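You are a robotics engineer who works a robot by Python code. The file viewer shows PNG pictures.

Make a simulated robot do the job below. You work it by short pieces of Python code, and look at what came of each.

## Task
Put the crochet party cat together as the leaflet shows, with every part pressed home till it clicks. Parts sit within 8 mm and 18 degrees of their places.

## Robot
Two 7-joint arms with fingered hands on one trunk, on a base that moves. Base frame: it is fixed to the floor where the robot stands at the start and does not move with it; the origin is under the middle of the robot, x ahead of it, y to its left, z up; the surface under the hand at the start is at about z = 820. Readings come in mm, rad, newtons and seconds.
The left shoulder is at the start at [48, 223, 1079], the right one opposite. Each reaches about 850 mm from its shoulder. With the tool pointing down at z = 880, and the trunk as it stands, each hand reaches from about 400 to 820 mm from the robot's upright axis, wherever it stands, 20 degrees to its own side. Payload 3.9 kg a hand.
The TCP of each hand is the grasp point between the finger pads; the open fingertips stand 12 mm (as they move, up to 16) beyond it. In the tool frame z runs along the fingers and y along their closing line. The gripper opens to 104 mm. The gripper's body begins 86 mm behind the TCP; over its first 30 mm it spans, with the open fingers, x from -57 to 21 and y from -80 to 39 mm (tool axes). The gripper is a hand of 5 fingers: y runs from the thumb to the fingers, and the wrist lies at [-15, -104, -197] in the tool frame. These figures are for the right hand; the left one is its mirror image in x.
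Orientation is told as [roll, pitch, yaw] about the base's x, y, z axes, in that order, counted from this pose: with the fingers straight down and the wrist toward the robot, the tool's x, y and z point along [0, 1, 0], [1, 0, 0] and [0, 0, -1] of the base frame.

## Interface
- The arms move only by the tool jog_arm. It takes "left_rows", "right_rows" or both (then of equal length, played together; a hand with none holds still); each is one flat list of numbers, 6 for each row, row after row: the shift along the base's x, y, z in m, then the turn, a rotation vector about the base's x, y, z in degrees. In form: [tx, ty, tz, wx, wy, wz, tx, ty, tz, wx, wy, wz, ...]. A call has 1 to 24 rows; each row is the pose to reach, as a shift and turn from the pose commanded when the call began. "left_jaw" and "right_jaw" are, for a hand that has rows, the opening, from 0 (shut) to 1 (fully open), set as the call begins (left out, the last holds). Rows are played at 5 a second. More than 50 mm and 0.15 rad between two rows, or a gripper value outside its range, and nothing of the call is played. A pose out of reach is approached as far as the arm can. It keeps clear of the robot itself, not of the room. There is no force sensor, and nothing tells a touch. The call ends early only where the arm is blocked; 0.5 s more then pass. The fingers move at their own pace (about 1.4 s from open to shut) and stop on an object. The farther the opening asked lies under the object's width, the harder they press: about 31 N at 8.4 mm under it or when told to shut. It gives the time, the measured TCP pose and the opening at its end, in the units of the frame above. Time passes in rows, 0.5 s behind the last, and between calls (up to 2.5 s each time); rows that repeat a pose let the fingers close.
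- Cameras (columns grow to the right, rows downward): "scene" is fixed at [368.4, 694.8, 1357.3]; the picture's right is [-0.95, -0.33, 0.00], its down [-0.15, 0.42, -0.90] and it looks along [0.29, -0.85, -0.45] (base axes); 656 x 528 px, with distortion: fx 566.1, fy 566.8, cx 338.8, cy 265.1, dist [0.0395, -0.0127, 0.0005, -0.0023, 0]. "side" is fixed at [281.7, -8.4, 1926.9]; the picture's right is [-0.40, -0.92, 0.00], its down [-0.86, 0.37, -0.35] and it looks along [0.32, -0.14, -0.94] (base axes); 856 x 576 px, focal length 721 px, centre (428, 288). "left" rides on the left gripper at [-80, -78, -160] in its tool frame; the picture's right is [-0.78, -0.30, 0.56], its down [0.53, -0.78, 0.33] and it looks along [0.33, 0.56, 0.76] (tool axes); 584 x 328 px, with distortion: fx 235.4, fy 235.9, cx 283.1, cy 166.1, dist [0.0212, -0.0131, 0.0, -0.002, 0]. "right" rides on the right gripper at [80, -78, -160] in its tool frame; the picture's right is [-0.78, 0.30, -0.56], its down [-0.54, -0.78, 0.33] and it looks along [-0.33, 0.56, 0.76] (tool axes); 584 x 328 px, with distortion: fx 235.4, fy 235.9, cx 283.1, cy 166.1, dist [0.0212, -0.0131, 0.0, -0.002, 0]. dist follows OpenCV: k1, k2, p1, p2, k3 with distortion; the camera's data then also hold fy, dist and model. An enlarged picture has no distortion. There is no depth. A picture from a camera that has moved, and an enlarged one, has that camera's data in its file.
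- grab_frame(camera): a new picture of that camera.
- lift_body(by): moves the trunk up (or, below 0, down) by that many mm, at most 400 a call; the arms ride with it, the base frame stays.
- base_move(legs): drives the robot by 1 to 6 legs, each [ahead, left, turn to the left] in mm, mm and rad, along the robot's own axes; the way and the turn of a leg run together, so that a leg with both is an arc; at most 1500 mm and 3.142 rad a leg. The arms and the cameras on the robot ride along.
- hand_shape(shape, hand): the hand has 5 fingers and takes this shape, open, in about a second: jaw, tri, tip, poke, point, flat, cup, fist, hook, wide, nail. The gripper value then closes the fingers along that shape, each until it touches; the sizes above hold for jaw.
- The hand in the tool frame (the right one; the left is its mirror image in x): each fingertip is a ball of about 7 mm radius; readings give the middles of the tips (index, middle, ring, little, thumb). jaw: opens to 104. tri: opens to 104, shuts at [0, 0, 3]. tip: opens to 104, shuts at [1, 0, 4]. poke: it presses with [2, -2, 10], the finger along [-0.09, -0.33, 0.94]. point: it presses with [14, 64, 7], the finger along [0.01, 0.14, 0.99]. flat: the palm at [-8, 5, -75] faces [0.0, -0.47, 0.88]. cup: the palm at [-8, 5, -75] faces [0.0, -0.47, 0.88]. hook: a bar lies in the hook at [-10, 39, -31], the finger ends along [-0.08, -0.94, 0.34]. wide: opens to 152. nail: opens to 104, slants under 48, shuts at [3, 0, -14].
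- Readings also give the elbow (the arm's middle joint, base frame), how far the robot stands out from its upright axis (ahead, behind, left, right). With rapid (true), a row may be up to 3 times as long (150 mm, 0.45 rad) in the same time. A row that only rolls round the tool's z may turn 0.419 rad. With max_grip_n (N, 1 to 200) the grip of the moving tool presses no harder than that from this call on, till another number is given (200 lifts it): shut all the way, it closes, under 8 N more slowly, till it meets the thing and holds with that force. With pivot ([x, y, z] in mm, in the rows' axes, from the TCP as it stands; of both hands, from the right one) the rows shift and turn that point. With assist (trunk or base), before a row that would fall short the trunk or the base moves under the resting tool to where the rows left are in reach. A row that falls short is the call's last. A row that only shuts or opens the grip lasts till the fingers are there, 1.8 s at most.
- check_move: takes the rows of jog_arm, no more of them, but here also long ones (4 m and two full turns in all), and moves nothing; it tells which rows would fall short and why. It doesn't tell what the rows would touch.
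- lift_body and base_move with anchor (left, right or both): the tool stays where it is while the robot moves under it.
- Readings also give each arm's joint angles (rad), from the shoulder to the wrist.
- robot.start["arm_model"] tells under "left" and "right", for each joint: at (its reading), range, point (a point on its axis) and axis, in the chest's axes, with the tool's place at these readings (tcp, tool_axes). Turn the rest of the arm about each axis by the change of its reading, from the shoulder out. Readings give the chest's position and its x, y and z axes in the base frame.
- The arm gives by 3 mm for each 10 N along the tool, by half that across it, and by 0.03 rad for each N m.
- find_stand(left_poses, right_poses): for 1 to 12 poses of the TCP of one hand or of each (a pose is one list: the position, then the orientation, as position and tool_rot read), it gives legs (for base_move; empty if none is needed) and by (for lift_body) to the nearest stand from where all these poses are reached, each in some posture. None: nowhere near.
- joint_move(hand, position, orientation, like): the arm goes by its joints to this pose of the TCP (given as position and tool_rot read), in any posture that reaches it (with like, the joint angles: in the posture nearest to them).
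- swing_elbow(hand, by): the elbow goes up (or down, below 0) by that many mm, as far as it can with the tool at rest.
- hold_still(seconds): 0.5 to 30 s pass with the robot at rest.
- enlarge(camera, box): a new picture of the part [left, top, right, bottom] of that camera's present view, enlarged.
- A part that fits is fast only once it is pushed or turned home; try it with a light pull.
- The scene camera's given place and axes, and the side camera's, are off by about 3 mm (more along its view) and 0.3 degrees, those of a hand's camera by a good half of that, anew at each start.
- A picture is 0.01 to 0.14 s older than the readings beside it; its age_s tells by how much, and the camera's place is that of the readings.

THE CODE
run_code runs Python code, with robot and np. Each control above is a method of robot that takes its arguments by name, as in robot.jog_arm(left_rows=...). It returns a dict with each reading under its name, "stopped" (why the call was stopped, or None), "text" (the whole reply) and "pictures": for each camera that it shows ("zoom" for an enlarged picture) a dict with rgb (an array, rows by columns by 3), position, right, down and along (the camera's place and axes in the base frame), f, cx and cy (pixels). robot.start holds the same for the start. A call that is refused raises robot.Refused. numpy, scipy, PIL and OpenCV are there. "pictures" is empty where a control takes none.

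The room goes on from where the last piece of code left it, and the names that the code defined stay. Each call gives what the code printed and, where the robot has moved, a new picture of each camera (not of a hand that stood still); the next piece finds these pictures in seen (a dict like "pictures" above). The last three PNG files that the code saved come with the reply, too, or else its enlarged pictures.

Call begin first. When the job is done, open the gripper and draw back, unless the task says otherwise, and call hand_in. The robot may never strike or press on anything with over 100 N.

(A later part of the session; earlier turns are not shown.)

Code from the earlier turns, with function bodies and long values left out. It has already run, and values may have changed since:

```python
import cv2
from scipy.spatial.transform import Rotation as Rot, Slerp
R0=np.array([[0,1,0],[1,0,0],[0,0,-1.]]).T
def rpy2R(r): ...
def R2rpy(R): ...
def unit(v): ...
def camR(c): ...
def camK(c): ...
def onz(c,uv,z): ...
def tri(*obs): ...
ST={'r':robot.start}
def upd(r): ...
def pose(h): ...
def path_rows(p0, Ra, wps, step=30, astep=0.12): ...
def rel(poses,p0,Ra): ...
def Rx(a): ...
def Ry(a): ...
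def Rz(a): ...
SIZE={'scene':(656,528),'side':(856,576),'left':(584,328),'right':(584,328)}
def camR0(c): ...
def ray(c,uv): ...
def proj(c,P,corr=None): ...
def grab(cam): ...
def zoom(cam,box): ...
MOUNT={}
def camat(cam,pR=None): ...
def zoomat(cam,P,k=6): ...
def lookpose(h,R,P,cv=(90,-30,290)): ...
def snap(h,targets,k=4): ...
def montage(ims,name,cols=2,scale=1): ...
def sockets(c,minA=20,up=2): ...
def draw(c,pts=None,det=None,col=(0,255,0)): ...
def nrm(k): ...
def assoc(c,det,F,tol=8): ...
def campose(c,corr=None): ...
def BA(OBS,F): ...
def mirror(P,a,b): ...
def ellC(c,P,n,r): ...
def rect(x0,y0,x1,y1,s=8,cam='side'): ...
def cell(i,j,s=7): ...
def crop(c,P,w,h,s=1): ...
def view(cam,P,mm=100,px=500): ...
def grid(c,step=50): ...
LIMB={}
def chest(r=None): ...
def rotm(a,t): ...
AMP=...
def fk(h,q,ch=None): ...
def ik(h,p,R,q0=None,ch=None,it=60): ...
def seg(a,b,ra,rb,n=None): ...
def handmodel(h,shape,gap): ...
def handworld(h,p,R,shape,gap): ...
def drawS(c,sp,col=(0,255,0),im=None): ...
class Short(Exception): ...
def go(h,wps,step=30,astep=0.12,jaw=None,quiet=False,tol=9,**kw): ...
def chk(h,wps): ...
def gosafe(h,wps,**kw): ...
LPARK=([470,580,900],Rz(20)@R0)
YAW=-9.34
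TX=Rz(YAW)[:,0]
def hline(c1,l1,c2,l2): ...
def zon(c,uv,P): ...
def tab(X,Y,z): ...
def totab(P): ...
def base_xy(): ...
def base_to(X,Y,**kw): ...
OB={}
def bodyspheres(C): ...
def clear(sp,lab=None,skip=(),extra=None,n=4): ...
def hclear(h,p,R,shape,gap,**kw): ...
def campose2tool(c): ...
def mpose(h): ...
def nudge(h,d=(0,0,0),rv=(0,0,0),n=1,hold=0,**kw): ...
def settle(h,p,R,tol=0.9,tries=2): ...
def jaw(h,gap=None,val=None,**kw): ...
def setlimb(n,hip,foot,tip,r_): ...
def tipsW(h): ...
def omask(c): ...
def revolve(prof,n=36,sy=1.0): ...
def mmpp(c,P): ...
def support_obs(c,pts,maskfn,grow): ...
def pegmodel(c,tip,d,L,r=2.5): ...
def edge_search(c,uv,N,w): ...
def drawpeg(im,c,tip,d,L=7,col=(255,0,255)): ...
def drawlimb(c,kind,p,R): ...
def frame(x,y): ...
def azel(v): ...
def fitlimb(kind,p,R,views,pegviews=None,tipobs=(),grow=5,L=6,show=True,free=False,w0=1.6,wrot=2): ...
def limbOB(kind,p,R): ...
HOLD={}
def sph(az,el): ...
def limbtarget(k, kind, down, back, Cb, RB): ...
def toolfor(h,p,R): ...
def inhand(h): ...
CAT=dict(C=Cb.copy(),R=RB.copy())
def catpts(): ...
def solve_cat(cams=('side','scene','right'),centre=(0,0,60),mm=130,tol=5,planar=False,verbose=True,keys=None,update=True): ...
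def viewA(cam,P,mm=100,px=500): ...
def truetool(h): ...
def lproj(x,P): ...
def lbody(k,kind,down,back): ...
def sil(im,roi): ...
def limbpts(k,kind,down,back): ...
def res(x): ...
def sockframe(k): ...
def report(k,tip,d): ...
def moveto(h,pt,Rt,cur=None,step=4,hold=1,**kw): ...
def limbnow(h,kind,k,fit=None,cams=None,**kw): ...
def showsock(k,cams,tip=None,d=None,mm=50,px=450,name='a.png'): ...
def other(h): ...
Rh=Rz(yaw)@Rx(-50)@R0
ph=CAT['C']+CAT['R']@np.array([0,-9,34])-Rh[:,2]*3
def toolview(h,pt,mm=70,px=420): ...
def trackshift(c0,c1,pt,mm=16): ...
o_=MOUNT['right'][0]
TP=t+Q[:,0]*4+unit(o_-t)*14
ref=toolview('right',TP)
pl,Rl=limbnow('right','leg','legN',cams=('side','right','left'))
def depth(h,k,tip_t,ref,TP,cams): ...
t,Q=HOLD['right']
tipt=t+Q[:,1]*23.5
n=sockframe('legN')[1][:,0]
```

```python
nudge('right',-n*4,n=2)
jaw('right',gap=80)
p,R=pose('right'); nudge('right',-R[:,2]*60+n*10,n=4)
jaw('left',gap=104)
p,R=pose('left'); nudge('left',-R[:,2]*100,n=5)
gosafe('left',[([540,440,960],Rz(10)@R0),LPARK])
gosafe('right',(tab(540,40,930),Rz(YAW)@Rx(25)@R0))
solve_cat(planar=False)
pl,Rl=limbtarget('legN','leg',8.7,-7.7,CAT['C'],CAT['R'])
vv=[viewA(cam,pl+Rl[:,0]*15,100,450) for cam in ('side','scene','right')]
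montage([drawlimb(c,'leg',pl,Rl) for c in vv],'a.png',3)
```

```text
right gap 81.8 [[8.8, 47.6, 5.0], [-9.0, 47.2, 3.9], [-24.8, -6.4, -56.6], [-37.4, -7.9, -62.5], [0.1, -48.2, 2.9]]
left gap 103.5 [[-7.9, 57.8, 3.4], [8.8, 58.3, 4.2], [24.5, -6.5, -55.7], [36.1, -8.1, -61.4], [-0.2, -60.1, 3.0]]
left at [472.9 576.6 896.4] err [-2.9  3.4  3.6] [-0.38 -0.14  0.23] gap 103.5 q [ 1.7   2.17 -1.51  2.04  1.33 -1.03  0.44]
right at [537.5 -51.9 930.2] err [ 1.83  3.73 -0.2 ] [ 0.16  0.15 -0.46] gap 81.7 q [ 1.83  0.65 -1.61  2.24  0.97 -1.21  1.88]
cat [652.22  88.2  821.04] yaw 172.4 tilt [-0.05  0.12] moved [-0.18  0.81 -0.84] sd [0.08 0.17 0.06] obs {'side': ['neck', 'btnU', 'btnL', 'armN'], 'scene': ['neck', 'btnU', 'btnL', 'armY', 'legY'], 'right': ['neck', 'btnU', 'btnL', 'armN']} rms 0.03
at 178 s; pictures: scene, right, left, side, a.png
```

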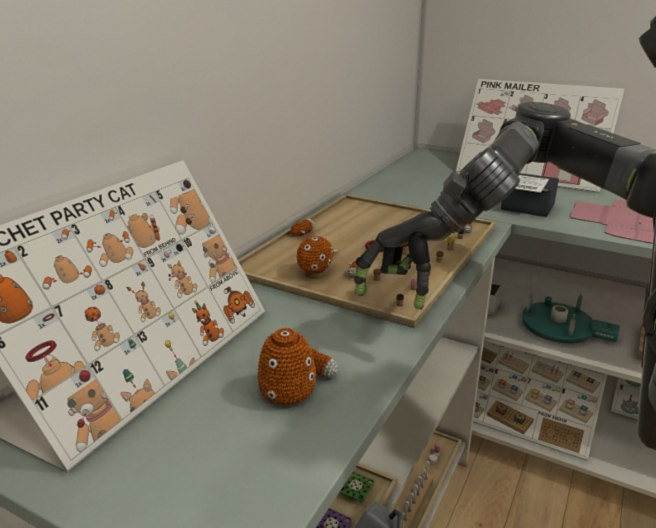

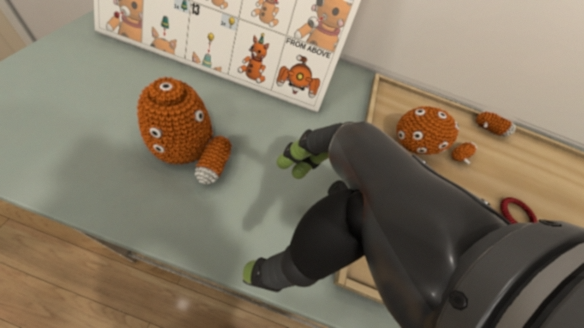

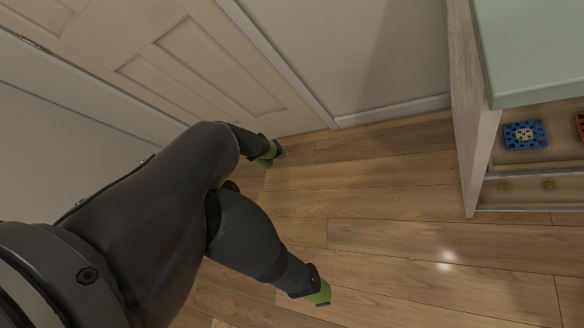

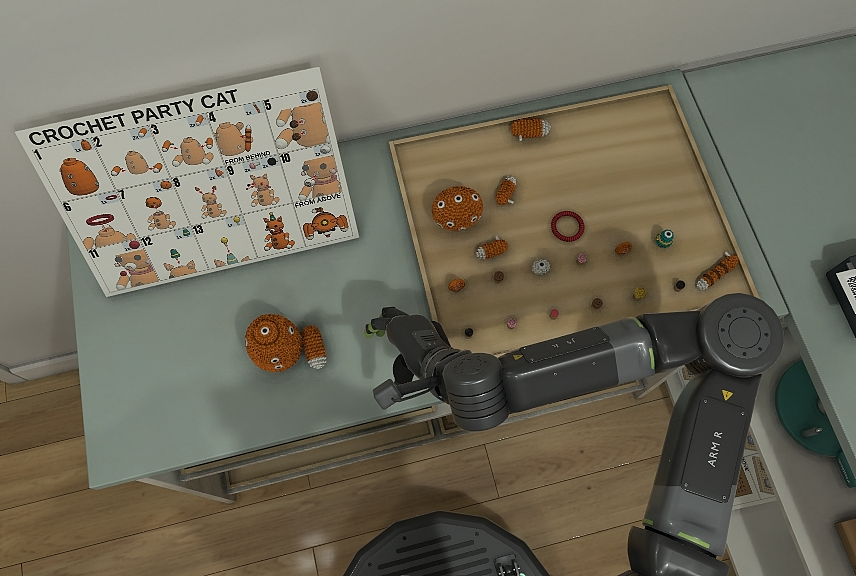

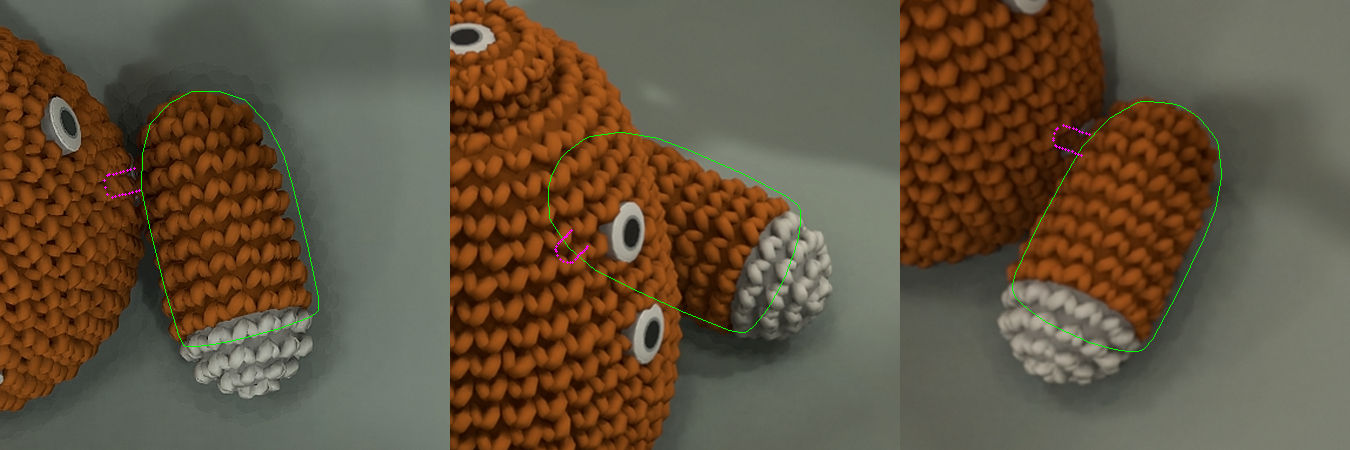

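```python
ATT={'legN':('leg',8.7)}
def catOB():
    o=[bodyspheres(CAT['C'])]
    for k,(kind,dn) in ATT.items():
        if kind in('leg','arm'): o.append(limbOB(kind,*limbtarget(k,kind,dn,-8,CAT['C'],CAT['R'])))
    OB['body']=np.vstack(o)
catOB()
gosafe('right',(tab(540,-100,1010),Rz(YAW)@R0))
gosafe('left',(tab(400,720,900),Rz(25)@R0))
base_to(150,-80)
l=LIMB['legA']; Rl=frame(l['foot']-l['hip'],Rz(159.7)[:,0]); pl=l['tip']-Rl[:,1]*23.5
vv=[view(cam,pl+Rl[:,0]*15,100,450) for cam in ('side','scene','right')]
pl,Rl=fitlimb('leg',pl,Rl,vv,wrot=20)
OB['legA']=limbOB('leg',pl,Rl)
az=azel(Rl[:,0])[0]; cen=pl+Rl[:,0]*19
Rg=Rz(az+90)@Ry(-10)@R0; pg=cen+[0,0,4.2]
print(pg,hclear('right',pg,Rg,'tri',46),ik('right',pg,Rg)[:3]); print(chk('right',[(pg+[0,0,80],Rg),(pg,Rg)]))
```

```text
right at [ 517.5 -184.1 1010.9] err [-0.89 -2.21 -0.9 ] [-0.03 -0.17  0.46] gap 81.7 q [ 2.14  0.82 -1.57  2.2   1.37 -1.54  1.39]
left at [512.4 648.3 900.2] err [-0.85 -2.76 -0.2 ] [ 0.41 -0.06 -0.21] gap 103.5 q [ 1.67  2.02 -1.48  1.72  1.39 -1.02  0.35]
base (array([155.59, -81.53]), -0.157)
limb [ 853.41 -432.17  841.47] axis [-109.6   -0.2] peg [160.4   1.4] tip [ 831.28 -424.29  842.03]
[ 847.04 -450.07  845.59] [(1.9, 'tray', 'ttip'), (2.9, 'rim', 'mtip'), (6.8, 'legA', 'ttip'), (8.9, 'table', 'ttip')] (array([ 1.53,  0.45, -1.38,  0.96,  0.78, -0.97,  0.87]), np.float64(0.0017802382918541304), np.float64(0.00017029060380969053))
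every row is in reach
at 183 s; pictures: scene, right, left, side, fit.png
```

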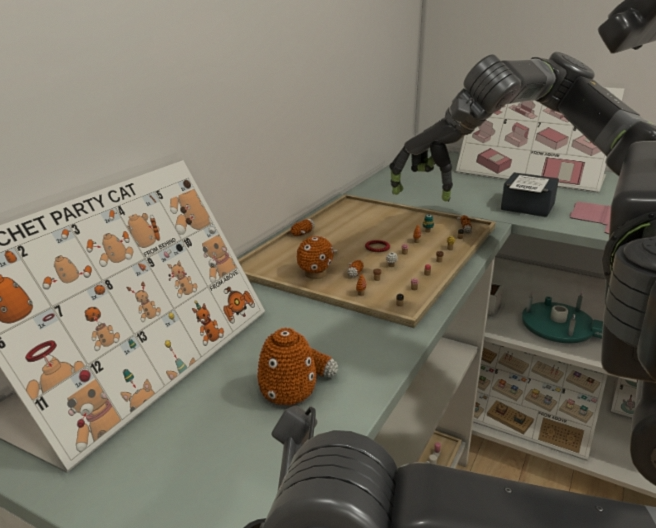

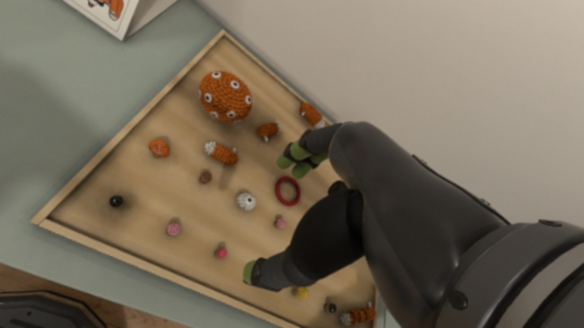

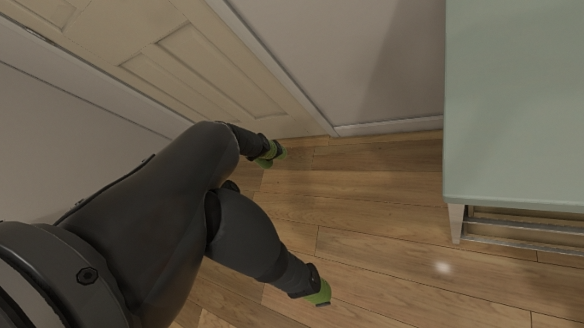

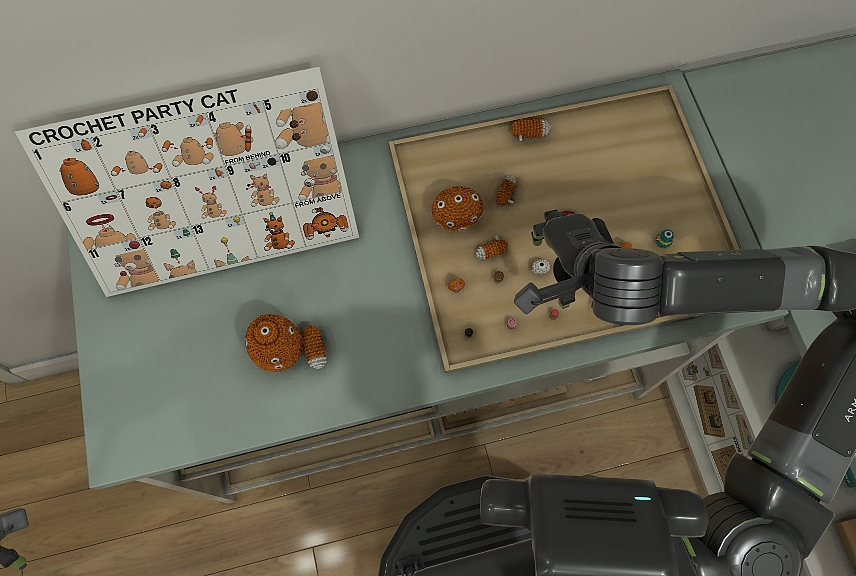

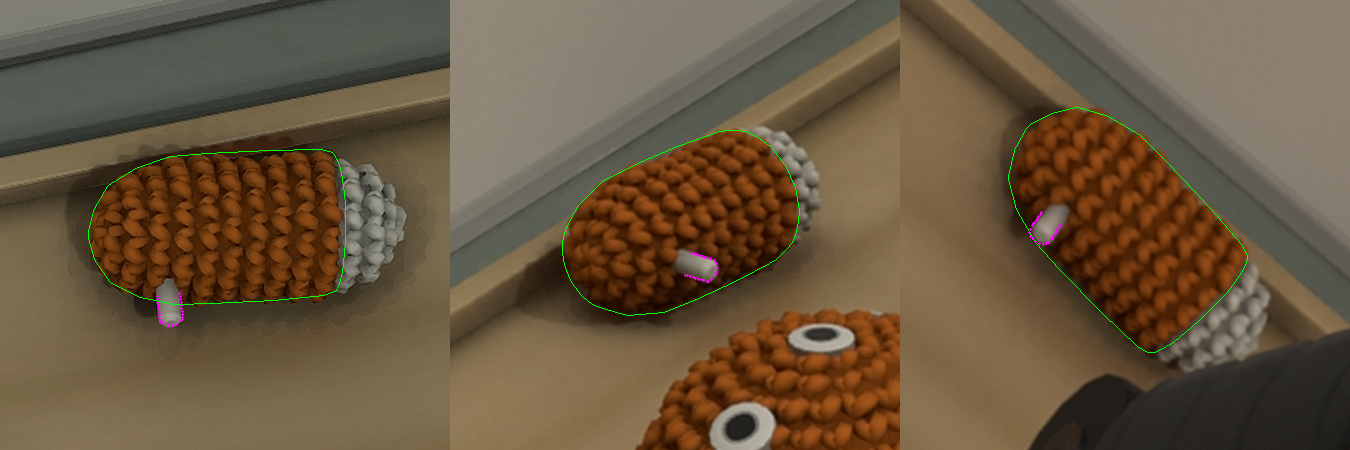

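```python
Rg=Rz(az+90)@Ry(-7)@R0; pg=cen+[0,0,5]
print(pg,hclear('right',pg,Rg,'tri',44,n=6))
gosafe('right',(pg+[0,0,80]-TX*15,Rg),jaw=44/104)
gosafe('right',(pg+[0,0,27],Rg),step=15); settle('right',pg+[0,0,27],Rg,tol=1.0)
def showgrasp(h,P,draw,cams,mm=120):
    ims=[view(cam,P,mm,450) for cam in cams]
    montage([drawS(c,np.c_[tipsW(h),[7]*5][[0,1,4]],im=draw(c)) for c in ims],'a.png',3)
showgrasp('right',cen+[0,0,12],lambda c:drawlimb(c,'leg',pl,Rl),('scene','right'))
```

```text
[ 847.04 -450.07  846.39] [(2.0, 'rim', 'mtip'), (4.4, 'tray', 'ttip'), (6.0, 'legA', 'ttip'), (11.4, 'table', 'ttip'), (18.6, 'wall', 'i'), (60.7, 'armA', 't')]
right at [ 832.2 -443.3  926.4] err [ 0.04 -4.33 -0.01] [ 0.16  0.11 -0.28] gap 43.7 q [ 1.83  0.49 -1.67  1.04  1.11 -1.03  0.89]
right at [ 846.9 -454.9  875.2] err [ 0.14  4.83 -1.81] [ 0.28 -0.05  0.09] gap 43.7 q [ 1.72  0.44 -1.69  0.92  1.08 -0.93  0.87]
settle right [ 846.7  -451.46  872.23] [0.34 1.4  1.16] [ 0.31 -0.18  0.16]
at 190 s; pictures: scene, right, side, a.png
```

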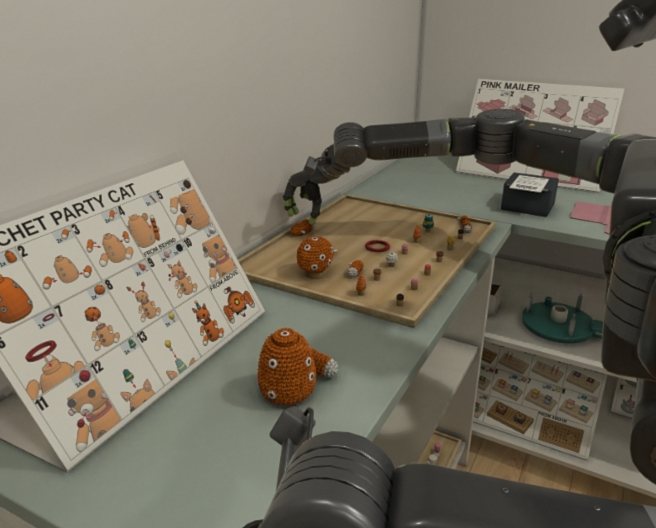

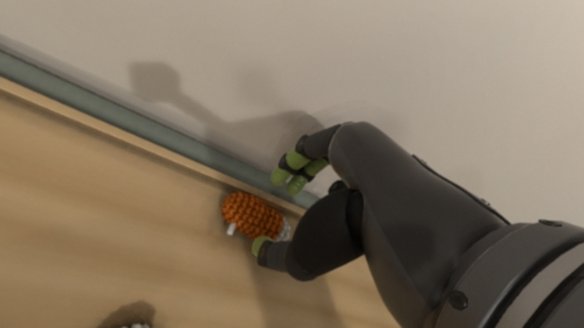

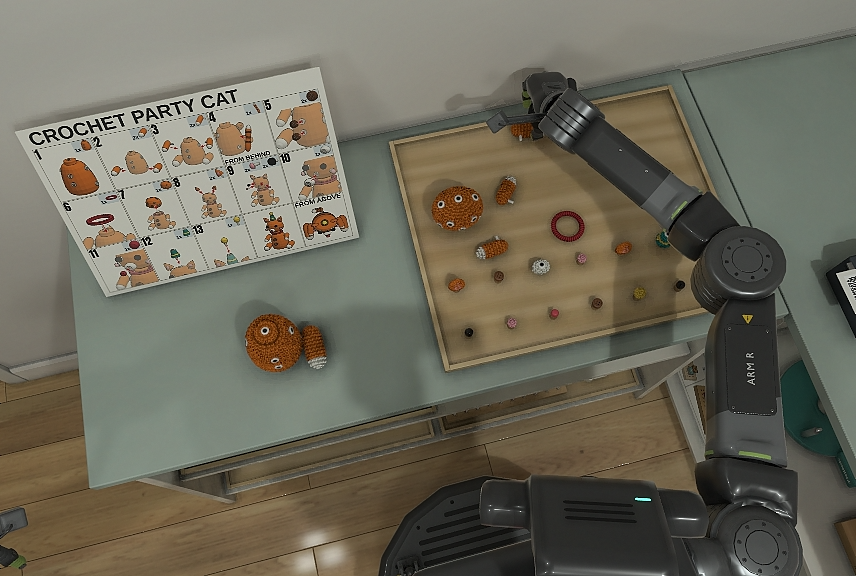

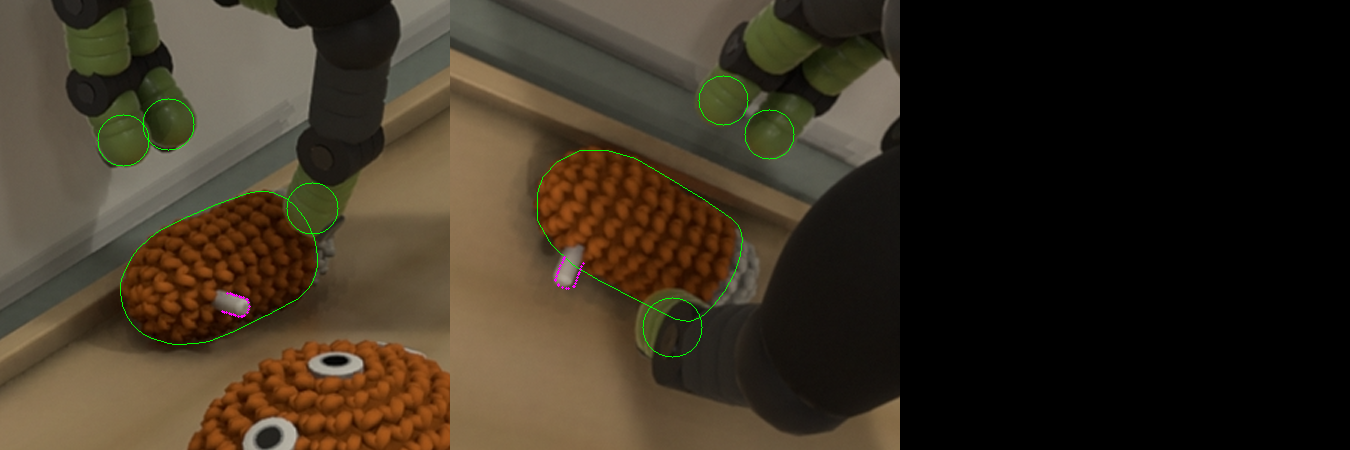

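```python
def go(h,wps,step=30,astep=0.12,jaw=None,quiet=False,tol=9,**kw):
    if isinstance(wps,tuple): wps=[wps]
    p0,Ra=pose(h)
    wps=[(p0 if p is None else np.array(p,float),Ra if R is None else R) for p,R in wps]
    poses=path_rows(p0,Ra,wps,step,astep); poses+=[poses[-1]]*3
    while poses:
        ch,poses=poses[:24],poses[24:]
        a={h+'_rows':rel(ch,p0,Ra)}; a.update(kw)
        if jaw is not None: a[h+'_jaw']=float(jaw); jaw=None
        r=upd(robot.jog_arm(**a))
        p0,Ra=ch[-1]
        p,R=pose(h); e=p0-p; ea=np.degrees(Rot.from_matrix(Ra@R.T).as_rotvec())
        if r['stopped'] or np.linalg.norm(e)>tol or np.linalg.norm(ea)>3:
            print(r['text']); raise Short(f'{h} short by {e} {ea}')
    if not quiet: print(h,'at',p,'err',e,ea,'gap',r[h+'_finger_gap'],'q',np.array(r[h+'_joint angles']))
    return r
moveto('right',pg,Rg,cur=mpose('right'),step=5,hold=2); pg1,Rg1=mpose('right'); print(pg1,pg)
jaw('right',val=0.1,max_grip_n=6)
nudge('right',[0,0,12]-TX*2,n=3)
jaw('right',val=0.05,max_grip_n=15)
nudge('right',[0,0,50]-TX*20,n=4)
HOLD['right']=(Rg1.T@(pl-pg1),Rg1.T@Rl); del OB['legA']
gosafe('right',(tab(650,-200,1010),Rg),step=25)
pl,Rl=inhand('right')
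vv=[view(cam,pl+Rl[:,0]*15,100,450) for cam in ('scene','right')]
montage([drawlimb(c,'leg',pl,Rl) for c in vv],'a.png',3); print(ST['r']['right_fingertips'])
```

```text
[ 848.14 -447.69  848.1 ] [ 847.04 -450.07  846.39]
right gap 25.8 [[7.7, 19.7, 4.3], [-8.8, 19.8, 3.5], [-25.5, -6.9, -59.4], [-35.9, -7.4, -66.9], [0.1, -19.8, 2.8]]
right gap 23.2 [[8.5, 18.5, 4.1], [-8.8, 18.9, 4.5], [-24.8, -4.7, -64.4], [-36.6, -6.3, -70.3], [-0.4, -19.2, 2.9]]
right at [ 610.1 -302.3 1007. ] err [-1.18 -0.54  3.  ] [ 0.07 -0.16  0.18] gap 23.2 q [ 2.09  0.66 -1.61  2.05  1.17 -1.6   1.56]
[[8.1, 19.7, 3.3], [-8.8, 18.9, 4.5], [-24.8, -4.7, -64.4], [-36.6, -6.3, -70.3], [-0.3, -19.8, 2.7]]
at 199 s; pictures: scene, right, side, a.png
```

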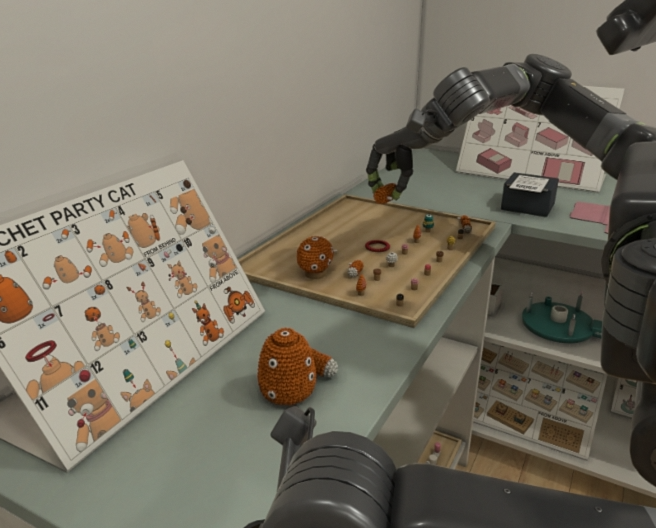

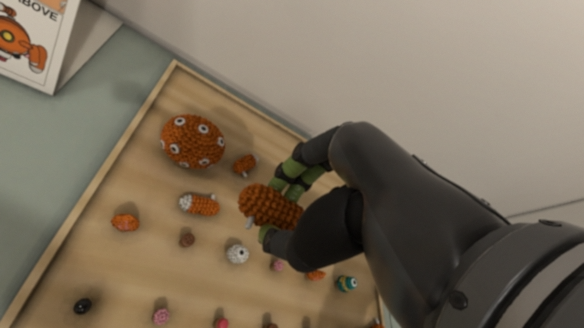

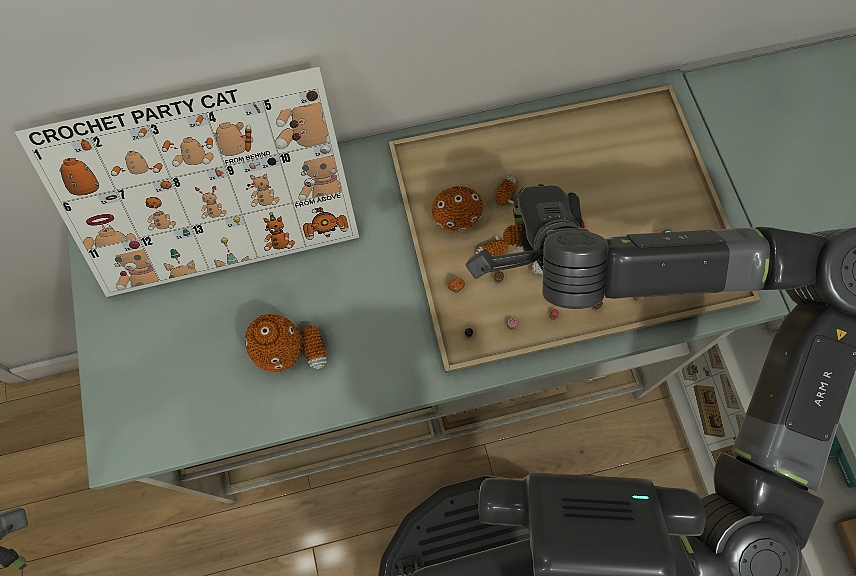

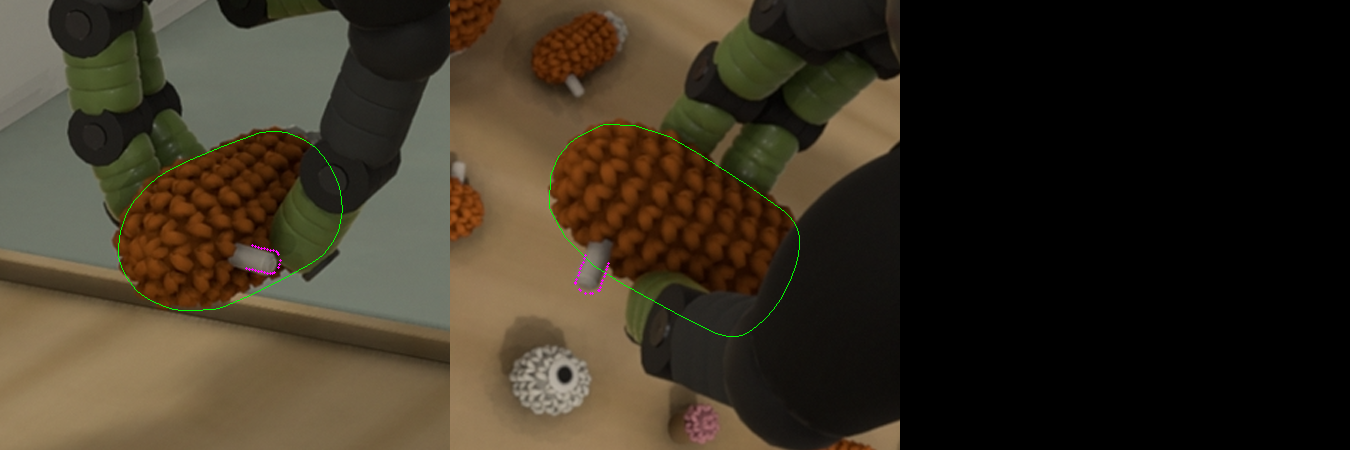

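```python
base_to(100,140)
def leftgrasp(kind,pl,Rl,lean,mid):
    zt=-np.cos(np.radians(lean))*Rl[:,2]+np.sin(np.radians(lean))*Rl[:,1]; yt=-Rl[:,0]; R=np.c_[np.cross(yt,zt),yt,zt]
    return pl+Rl[:,0]*mid-zt*4,R
SEED={'left':np.array([1.5,1.0,-1.2,1.8,1.4,-0.9,0.7]),'right':np.array([1.5,1.0,-1.2,1.8,1.4,-0.9,0.7])}
def margin(h,q): lo,hi=AMP[h]['rng'].T; return min((q-lo).min(),(hi-q).min())
def armsph(pts): return np.array(seg(pts[1],pts[3],55,52)+seg(pts[3],pts[5],50,45))
def evalpose(h,p,R,shape,gap,q0=None,it=25):
    q,e,ea,pts=ik(h,p,R,SEED[h] if q0 is None else q0,it=it); return q,e+ea,margin(h,q),pts
res_=[]
for th in (-30,0,30,45,60,90):
  for ro in (60,75,90,105):
    for ps in (-20,0,20):
        Rr=Rz(YAW+ps)@Ry(th)@Rx(ro)@R0; pr=tab(590,110,1050)
        t,Q=HOLD['right']; pL,RL=leftgrasp('leg',pr+Rr@t,Rr@Q,28,19)
        a=evalpose('right',pr,Rr,'tri',25); b=evalpose('left',pL,RL,'tri',80)
        if a[1]+b[1]>1: continue
        cl=min(hclear('right',pr,Rr,'tri',25)[0][0],hclear('left',pL,RL,'tri',80)[0][0])
        res_.append((round(min(a[2],b[2]),2),cl,th,ro,ps,a[0].round(1),b[0].round(1),a[3][3][2].round(),b[3][3][2].round()))
for x in sorted(res_,key=lambda x:-x[0])[:14]: print(x)
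```

```text
base (array([ 95.02, 145.04]), -0.156)
(np.float64(0.77), 12.5, 30, 75, 20, array([ 1.4,  0.8, -0.9,  1.7,  2. , -1.1,  1.3]), array([ 0.7,  0.4, -0.9,  1.7,  0.6,  0.7,  0.9]), np.float64(1012.0), np.float64(825.0))
(np.float64(0.72), 49.9, 30, 90, 20, array([ 1.2,  0.8, -0.9,  1.8,  2. , -0.9,  1.4]), array([ 1.2,  0.6, -1.4,  1.7,  1.1,  0.8,  0.8]), np.float64(981.0), np.float64(938.0))
(np.float64(0.69), 11.7, 0, 75, 20, array([ 1.2,  0.8, -0.8,  1.8,  1.9, -0.7,  0.8]), array([ 1.2,  0.5, -1.4,  1.4,  0.7,  1.2,  0.7]), np.float64(973.0), np.float64(942.0))
(np.float64(0.69), -4.8, 45, 60, 0, array([ 1.6,  0.7, -1.1,  1.7,  1.9, -1.3,  1.7]), array([ 0.7,  0.3, -0.9,  1.7,  0.8,  0.8,  1. ]), np.float64(1063.0), np.float64(812.0))
(np.float64(0.67), -19.4, 30, 60, 0, array([ 1.6,  0.8, -1.1,  1.8,  1.7, -1.1,  1.7]), array([ 1. ,  0.4, -1.3,  1.4,  0.9,  1.2,  0.9]), np.float64(1057.0), np.float64(882.0))
(np.float64(0.65), 52.5, 45, 90, 20, array([ 1.3,  0.8, -0.9,  1.7,  2. , -1. ,  1.6]), array([ 0.8,  0.5, -0.9,  1.9,  0.9,  0.4,  0.9]), np.float64(1000.0), np.float64(844.0))
(np.float64(0.65), 38.1, 60, 75, 0, array([ 1.5,  0.8, -1.1,  1.7,  1.9, -1.2,  2. ]), array([ 0.7,  0.5, -0.9,  1.9,  1.1,  0.4,  1. ]), np.float64(1044.0), np.float64(835.0))
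(np.float64(0.6), 87.7, 0, 105, 20, array([ 0.7,  0.5, -0.4,  1.8,  2.1, -0.7,  0.7]), array([ 0.8,  0.2, -0.3,  1.6,  2.1, -1. , -1. ]), np.float64(848.0), np.float64(832.0))
(np.float64(0.59), 68.6, 45, 105, 20, array([ 1.2,  0.9, -1. ,  1.9,  2. , -0.7,  1.8]), array([ 0.6,  0.2, -0.4,  1.8,  1.9, -0.6, -0.2]), np.float64(989.0), np.float64(794.0))
(np.float64(0.59), 62.2, 60, 105, 20, array([ 1.4,  0.9, -1. ,  1.9,  2. , -0.9,  2. ]), array([ 1. ,  0.6, -1. ,  1.9,  1.2,  0.2,  1.1]), np.float64(1011.0), np.float64(896.0))
(np.float64(0.58), 72.5, 30, 105, 20, array([ 1.1,  0.9, -0.8,  1.9,  2. , -0.6,  1.4]), array([ 0.7,  0.2, -0.3,  1.8,  2. , -0.7, -0.5]), np.float64(955.0), np.float64(803.0))
(np.float64(0.56), -35.8, 0, 60, 20, array([ 1.4,  0.8, -1. ,  1.8,  1.8, -0.9,  0.9]), array([ 1.1,  0.3, -1.2,  1.2,  0.6,  1.4,  0.7]), np.float64(1018.0), np.float64(902.0))
(np.float64(0.54), 43.2, -30, 105, 20, array([ 0.7,  0.1, -0.1,  1.6,  2.1, -1.1,  0.1]), array([ 1. ,  0.3, -0.4,  1.6,  2.1, -1.1, -1.3]), np.float64(809.0), np.float64(871.0))
(np.float64(0.53), 20.2, 45, 75, 20, array([ 1.5,  0.7, -1. ,  1.6,  2. , -1.3,  1.4]), array([ 0.5,  0.1, -0.6,  1.8,  0.3,  0.4,  1.2]), np.float64(1027.0), np.float64(770.0))
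at 202 s; pictures: scene, right, left, side
```

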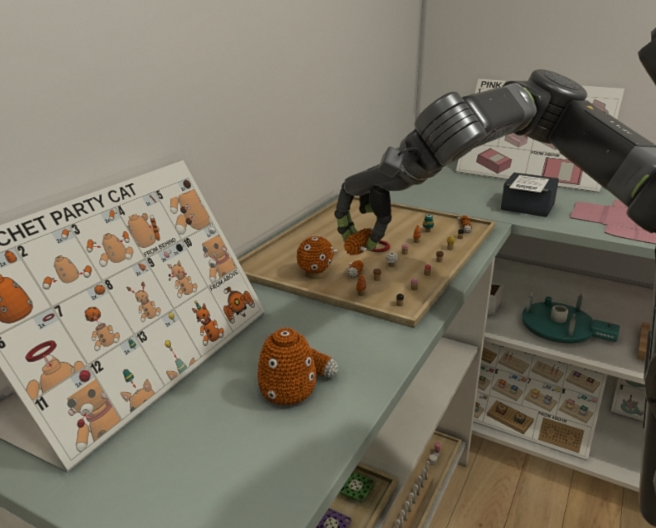

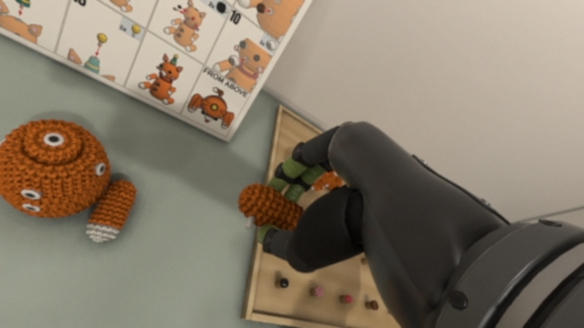

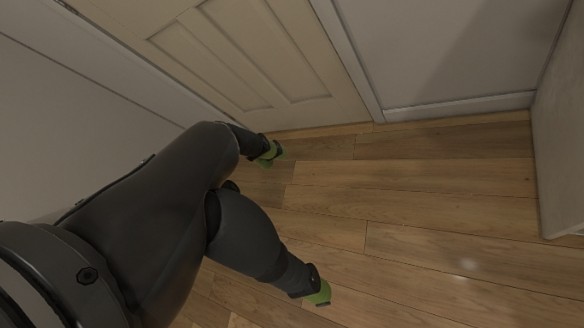

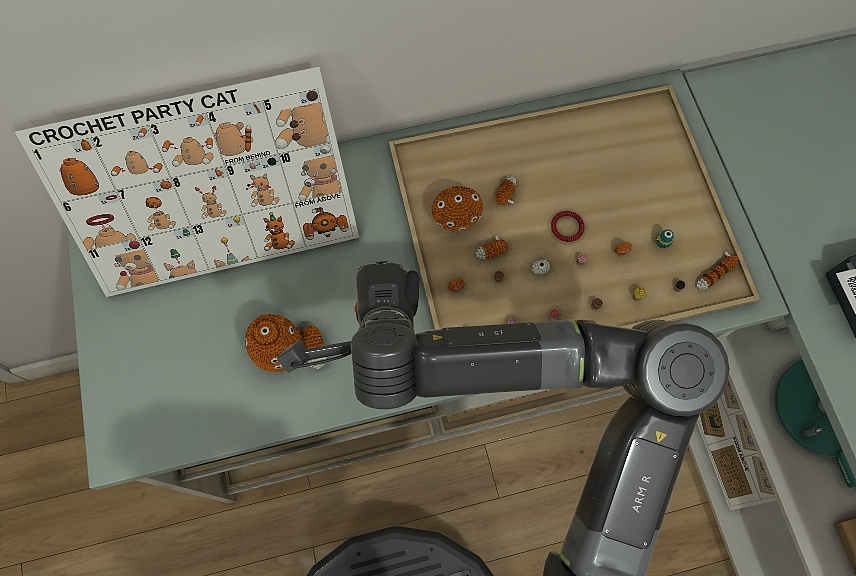

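```python
def pathclear(h,wps,shape=None,gap=None,skip=(),held=None,n=3):
    if isinstance(wps,tuple): wps=[wps]
    p0,Ra=pose(h); wps=[(p0 if p is None else np.array(p,float),Ra if R is None else R) for p,R in wps]
    shape=shape or ST['r'][h+'_shape']; gap=ST['r'][h+'_finger_gap'] if gap is None else gap
    o='left' if h=='right' else 'right'; ex_={'other':np.vstack([other(h),armsph(fk(o,ST['r'][o+'_joint angles'])[2])[-12:]])}
    q=np.array(ST['r'][h+'_joint angles']); best={}
    for i,(p,R) in enumerate(path_rows(p0,Ra,wps,20,0.12)):
        q,e,ea,pts=ik(h,p,R,q,it=4); sp,lab=handworld(h,p,R,shape,gap); a=armsph(pts)
        sp=np.vstack([sp,a]); lab=lab+['arm']*len(a)
        if held is not None: sp=np.vstack([sp,np.c_[held[:,:3]@R.T+p,held[:,3]]]); lab=lab+['held']*len(held)
        for d,k,l in clear(sp,lab,skip=skip,extra=ex_,n=5):
            if k not in best or d<best[k][0]: best[k]=(d,k,l,i)
    return sorted(best.values())[:n]
def gocl(h,wps,minc=12,skip=(),held=None,gap=None,**kw):
    c=pathclear(h,wps,skip=skip,held=held,gap=gap); print('clear',c)
    if c[0][0]<minc: raise Short('clearance')
    return gosafe(h,wps,**kw)
Rr=Rz(YAW+20)@Ry(50)@Rx(100)@R0; pr=tab(570,120,1060)
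gocl('right',(pr,Rr),step=20,astep=0.09)
pl,Rl=inhand('right')
vv=[view(cam,pl+Rl[:,0]*15,100,450) for cam in ('side','scene','right')]
pl,Rl=fitlimb('leg',pl,Rl,vv,wrot=20)
pL,RL=leftgrasp('leg',pl,Rl,28,19); print(pL,RL,pL+RL@[15,-104,-197]); print(pathclear('left',[(tab(480,600,1000),Rz(YAW)@Rx(-40)@R0),(pL-RL[:,2]*100,RL)]))
```

```text
clear [(129.5, 'body', 'mtip', 15), (169.9, 'table', 'palm', 15), (178.0, 'rim', 'palm', 15)]
right at [ 582.    26.8 1058.2] err [-0.08 -0.9   1.8 ] [-0.08  0.08 -0.15] gap 23.2 q [ 1.48  0.92 -1.18  1.92  2.07 -0.73  1.81]
limb [ 593.47   33.43 1070.79] axis [-171.9  -41.3] peg [-159.   48.] tip [ 578.78   27.78 1088.24]
[ 579.68   35.29 1057.25] [[ 0.66  0.74 -0.08]
 [-0.24  0.11 -0.96]
 [-0.71  0.66  0.25]] [528.86 210.8  928.94]
[(39.1, 'table', 'wrist', 33), (92.0, 'body', 'curl', 33), (94.2, 'other', 'ttip', 33)]
at 207 s; pictures: scene, right, side, fit.png
```

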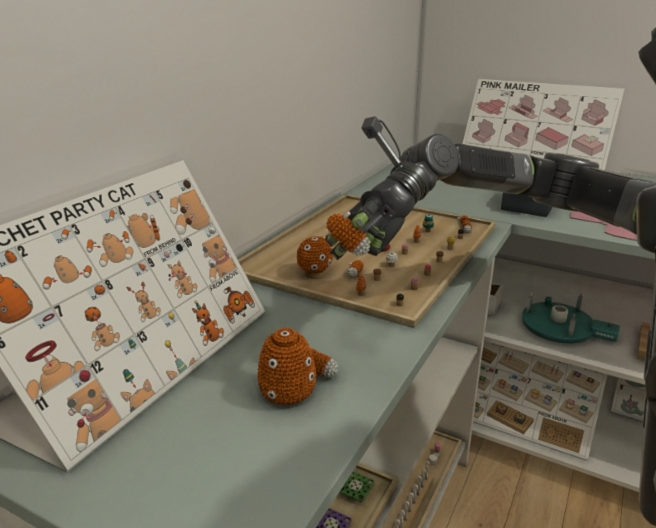

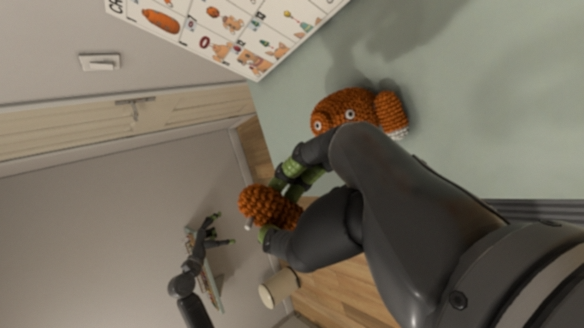

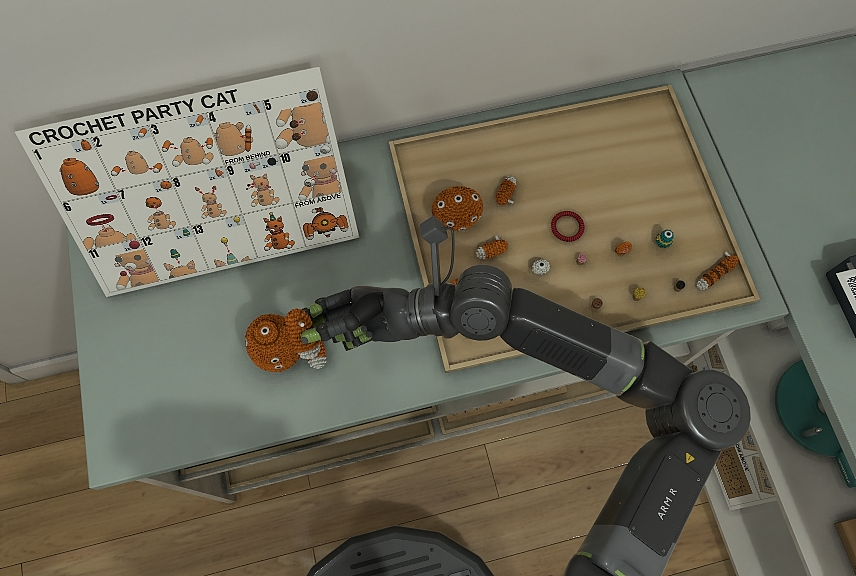

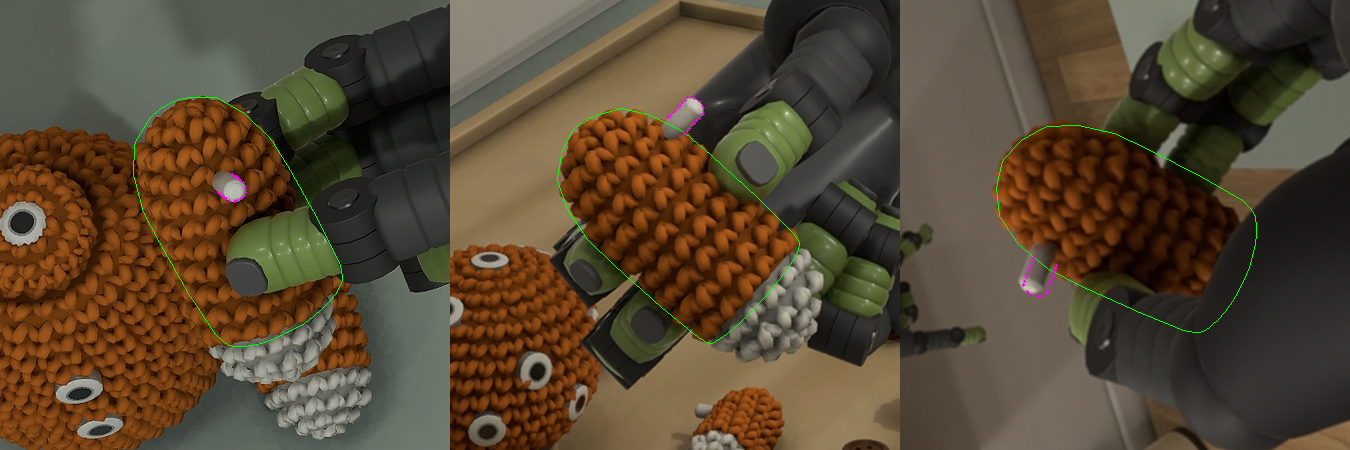

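```python
p,R=mpose('right'); HOLD['right']=(R.T@(pl-p),R.T@Rl)
nudge('right',[0,0,30],n=2,hold=2)
pl,Rl=inhand('right'); pL,RL=leftgrasp('leg',pl,Rl,28,19)
gocl('left',[(tab(500,600,1030),Rz(YAW)@Rx(-40)@R0),(pL-RL[:,2]*100,RL)],jaw=88/104)
print(ST['r']['left_elbow'])
gocl('left',(pL-RL[:,2]*35,RL),step=15)
pl,Rl=inhand('right')
vv=[view(cam,pl+Rl[:,0]*15,100,450) for cam in ('side','scene','left','right')]
pl,Rl=fitlimb('leg',pl,Rl,vv,wrot=40)
```

```text
clear [(67.4, 'table', 'wrist', 34), (94.1, 'other', 'mtip', 34), (114.4, 'body', 'curl', 34)]
Traceback (most recent call last):
  File "code53", line 5, in <module>
    gocl('left',[(tab(500,600,1030),Rz(YAW)@Rx(-40)@R0),(pL-RL[:,2]*100,RL)],jaw=88/104)
    ~~~~^^^^^^^^^^^^^^^^^^^^^^^^^^^^^^^^^^^^^^^^^^^^^^^^^^^^^^^^^^^^^^^^^^^^^^^^^^^^^^^^
  File "code52", line 18, in gocl
    return gosafe(h,wps,**kw)
  File "code25", line 26, in gosafe
    if not t.startswith('every row'): raise Short(t)
                                      ^^^^^^^^^^^^^^
Short: left hand would fall short: row 2 (row 2: joint 3, 5 at its end (1 is at the shoulder); short by 175.0 mm and 0.611 rad; another posture of the arm reaches the last pose; with assist the robot looks for a place from which the rows are in reach)
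at 208 s; pictures: scene, right, side
```

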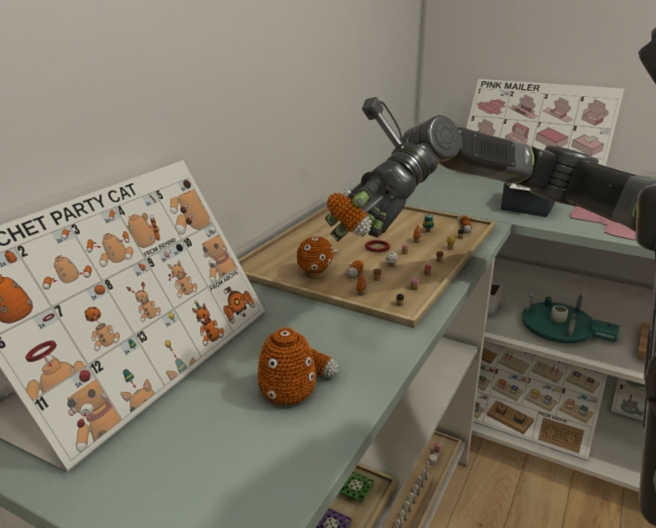

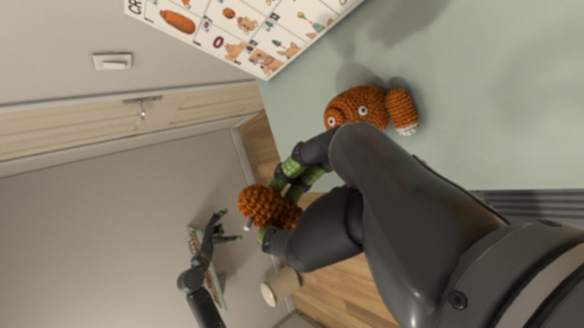

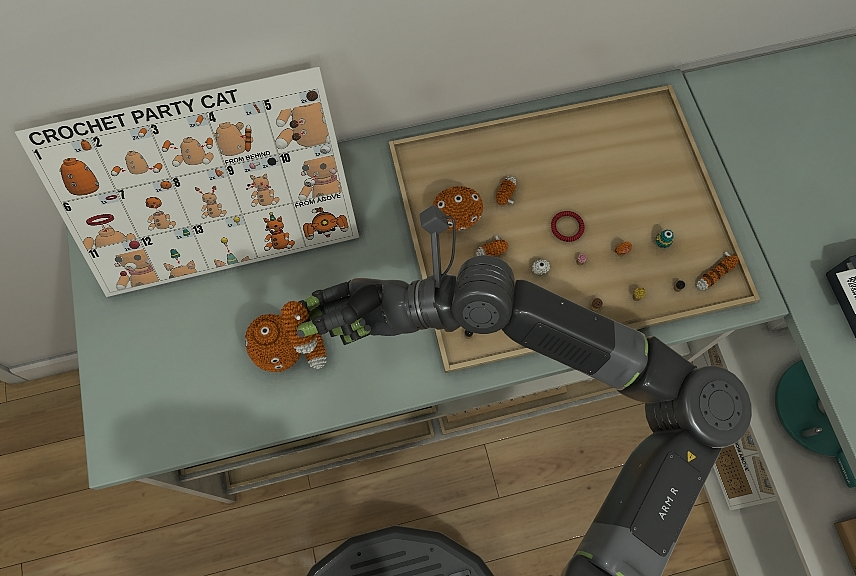

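```python
t,Q=HOLD['right']; good=[]
tL=None
for th in (60,80,100):
  for ro in (65,80,95):
    for ps in (-10,15,35):
        Rr=Rz(YAW+ps)@Ry(th)@Rx(ro)@R0; pr=tab(570,130,1060)
        pL,RL=leftgrasp('leg',pr+Rr@t,Rr@Q,28,19)
        a=chk('right',(pr,Rr))
        if not a.startswith('every'): print(th,ro,ps,'R',a[28:90]); continue
        b=chk('left',[(tab(500,600,1030),Rz(YAW)@Rx(-40)@R0),(pL-RL[:,2]*90,RL),(pL,RL),(pL-RL[:,2]*60,RL),(tab(600,330,950),Rz(YAW)@Rx(-28)@R0)])
        if not b.startswith('every'): print(th,ro,ps,'L',b[28:90]); continue
        qa=evalpose('right',pr,Rr,'tri',25,ST['r']['right_joint angles']); qb=evalpose('left',pL,RL,'tri',25)
        print(th,ro,ps,'OK',qa[0].round(1),qb[0].round(1),hclear('left',pL-RL[:,2]*60,RL,'tri',88)[0],hclear('right',pr,Rr,'tri',25)[0])
```

```text
60 65 -10 L row 2, 3, 4, 5 (row 2: joint 3, 5 at its end (1 is at the shou
60 65 15 L row 5 (row 5: joint 3, 5 at its end (1 is at the shoulder); sh
60 65 35 L row 2, 3, 4, 5 (row 2: joint 4 at its end (1 is at the shoulde
60 80 -10 L row 2, 3, 4, 5 (row 2: joint 3, 5 at its end (1 is at the shou
60 80 15 L row 2, 3, 4, 5 (row 2: joint 3, 5 at its end (1 is at the shou
60 80 35 L row 2, 5 (row 2: joint 4 at its end (1 is at the shoulder); sh
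60 95 -10 L row 2, 3, 4, 5 (row 2: joint 5 at its end (1 is at the shoulde
60 95 15 L row 2, 3, 4, 5 (row 2: joint 3, 5 at its end (1 is at the shou
60 95 35 L row 5 (row 5: joint 3, 5 at its end (1 is at the shoulder); sh
80 65 -10 L row 2, 3, 4, 5 (row 2: joint 3, 5 at its end (1 is at the shou
80 65 15 L row 2, 3, 4, 5 (row 2: joint 4 at its end (1 is at the shoulde
80 65 35 L row 2, 3, 4, 5 (row 2: joint 4 at its end (1 is at the shoulde
80 80 -10 L row 2, 3, 4, 5 (row 2: joint 3, 5 at its end (1 is at the shou
80 80 15 L row 5 (row 5: joint 3, 5 at its end (1 is at the shoulder); sh
80 80 35 L row 2, 3, 4, 5 (row 2: joint 4 at its end (1 is at the shoulde
80 95 -10 L row 2, 3, 4, 5 (row 2: joint 5 at its end (1 is at the shoulde
80 95 15 L row 2, 3, 4, 5 (row 2: joint 3, 5 at its end (1 is at the shou
80 95 35 L row 2, 3, 4, 5 (row 2: joint 4 at its end (1 is at the shoulde
100 65 -10 L row 2, 3 (row 2: joint 4 at its end (1 is at the shoulder); sh
100 65 15 L row 2, 3, 4, 5 (row 2: joint 4 at its end (1 is at the shoulde
100 65 35 R  row 1 (row 1: joint 5, 6 at its end (1 is at the shoulder); s
100 80 -10 L row 5 (row 5: joint 3, 5 at its end (1 is at the shoulder); sh
100 80 15 L row 2, 3, 4, 5 (row 2: joint 4 at its end (1 is at the shoulde
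100 80 35 L row 2, 3, 4, 5 (row 2: joint 4 at its end (1 is at the shoulde
100 95 -10 OK [ 2.3  0.8 -2.   1.9  2.5 -0.7  2.6] [ 1.5  0.9 -1.6  2.1  2.1  0.4  1.2] (56.6, 'body', 'curl') (131.0, 'body', 'itip')
100 95 15 L row 5 (row 5: joint 3, 5 at its end (1 is at the shoulder); sh
100 95 35 L row 2, 3, 4, 5 (row 2: joint 4 at its end (1 is at the shoulde
at 208 s; pictures: scene, side
```

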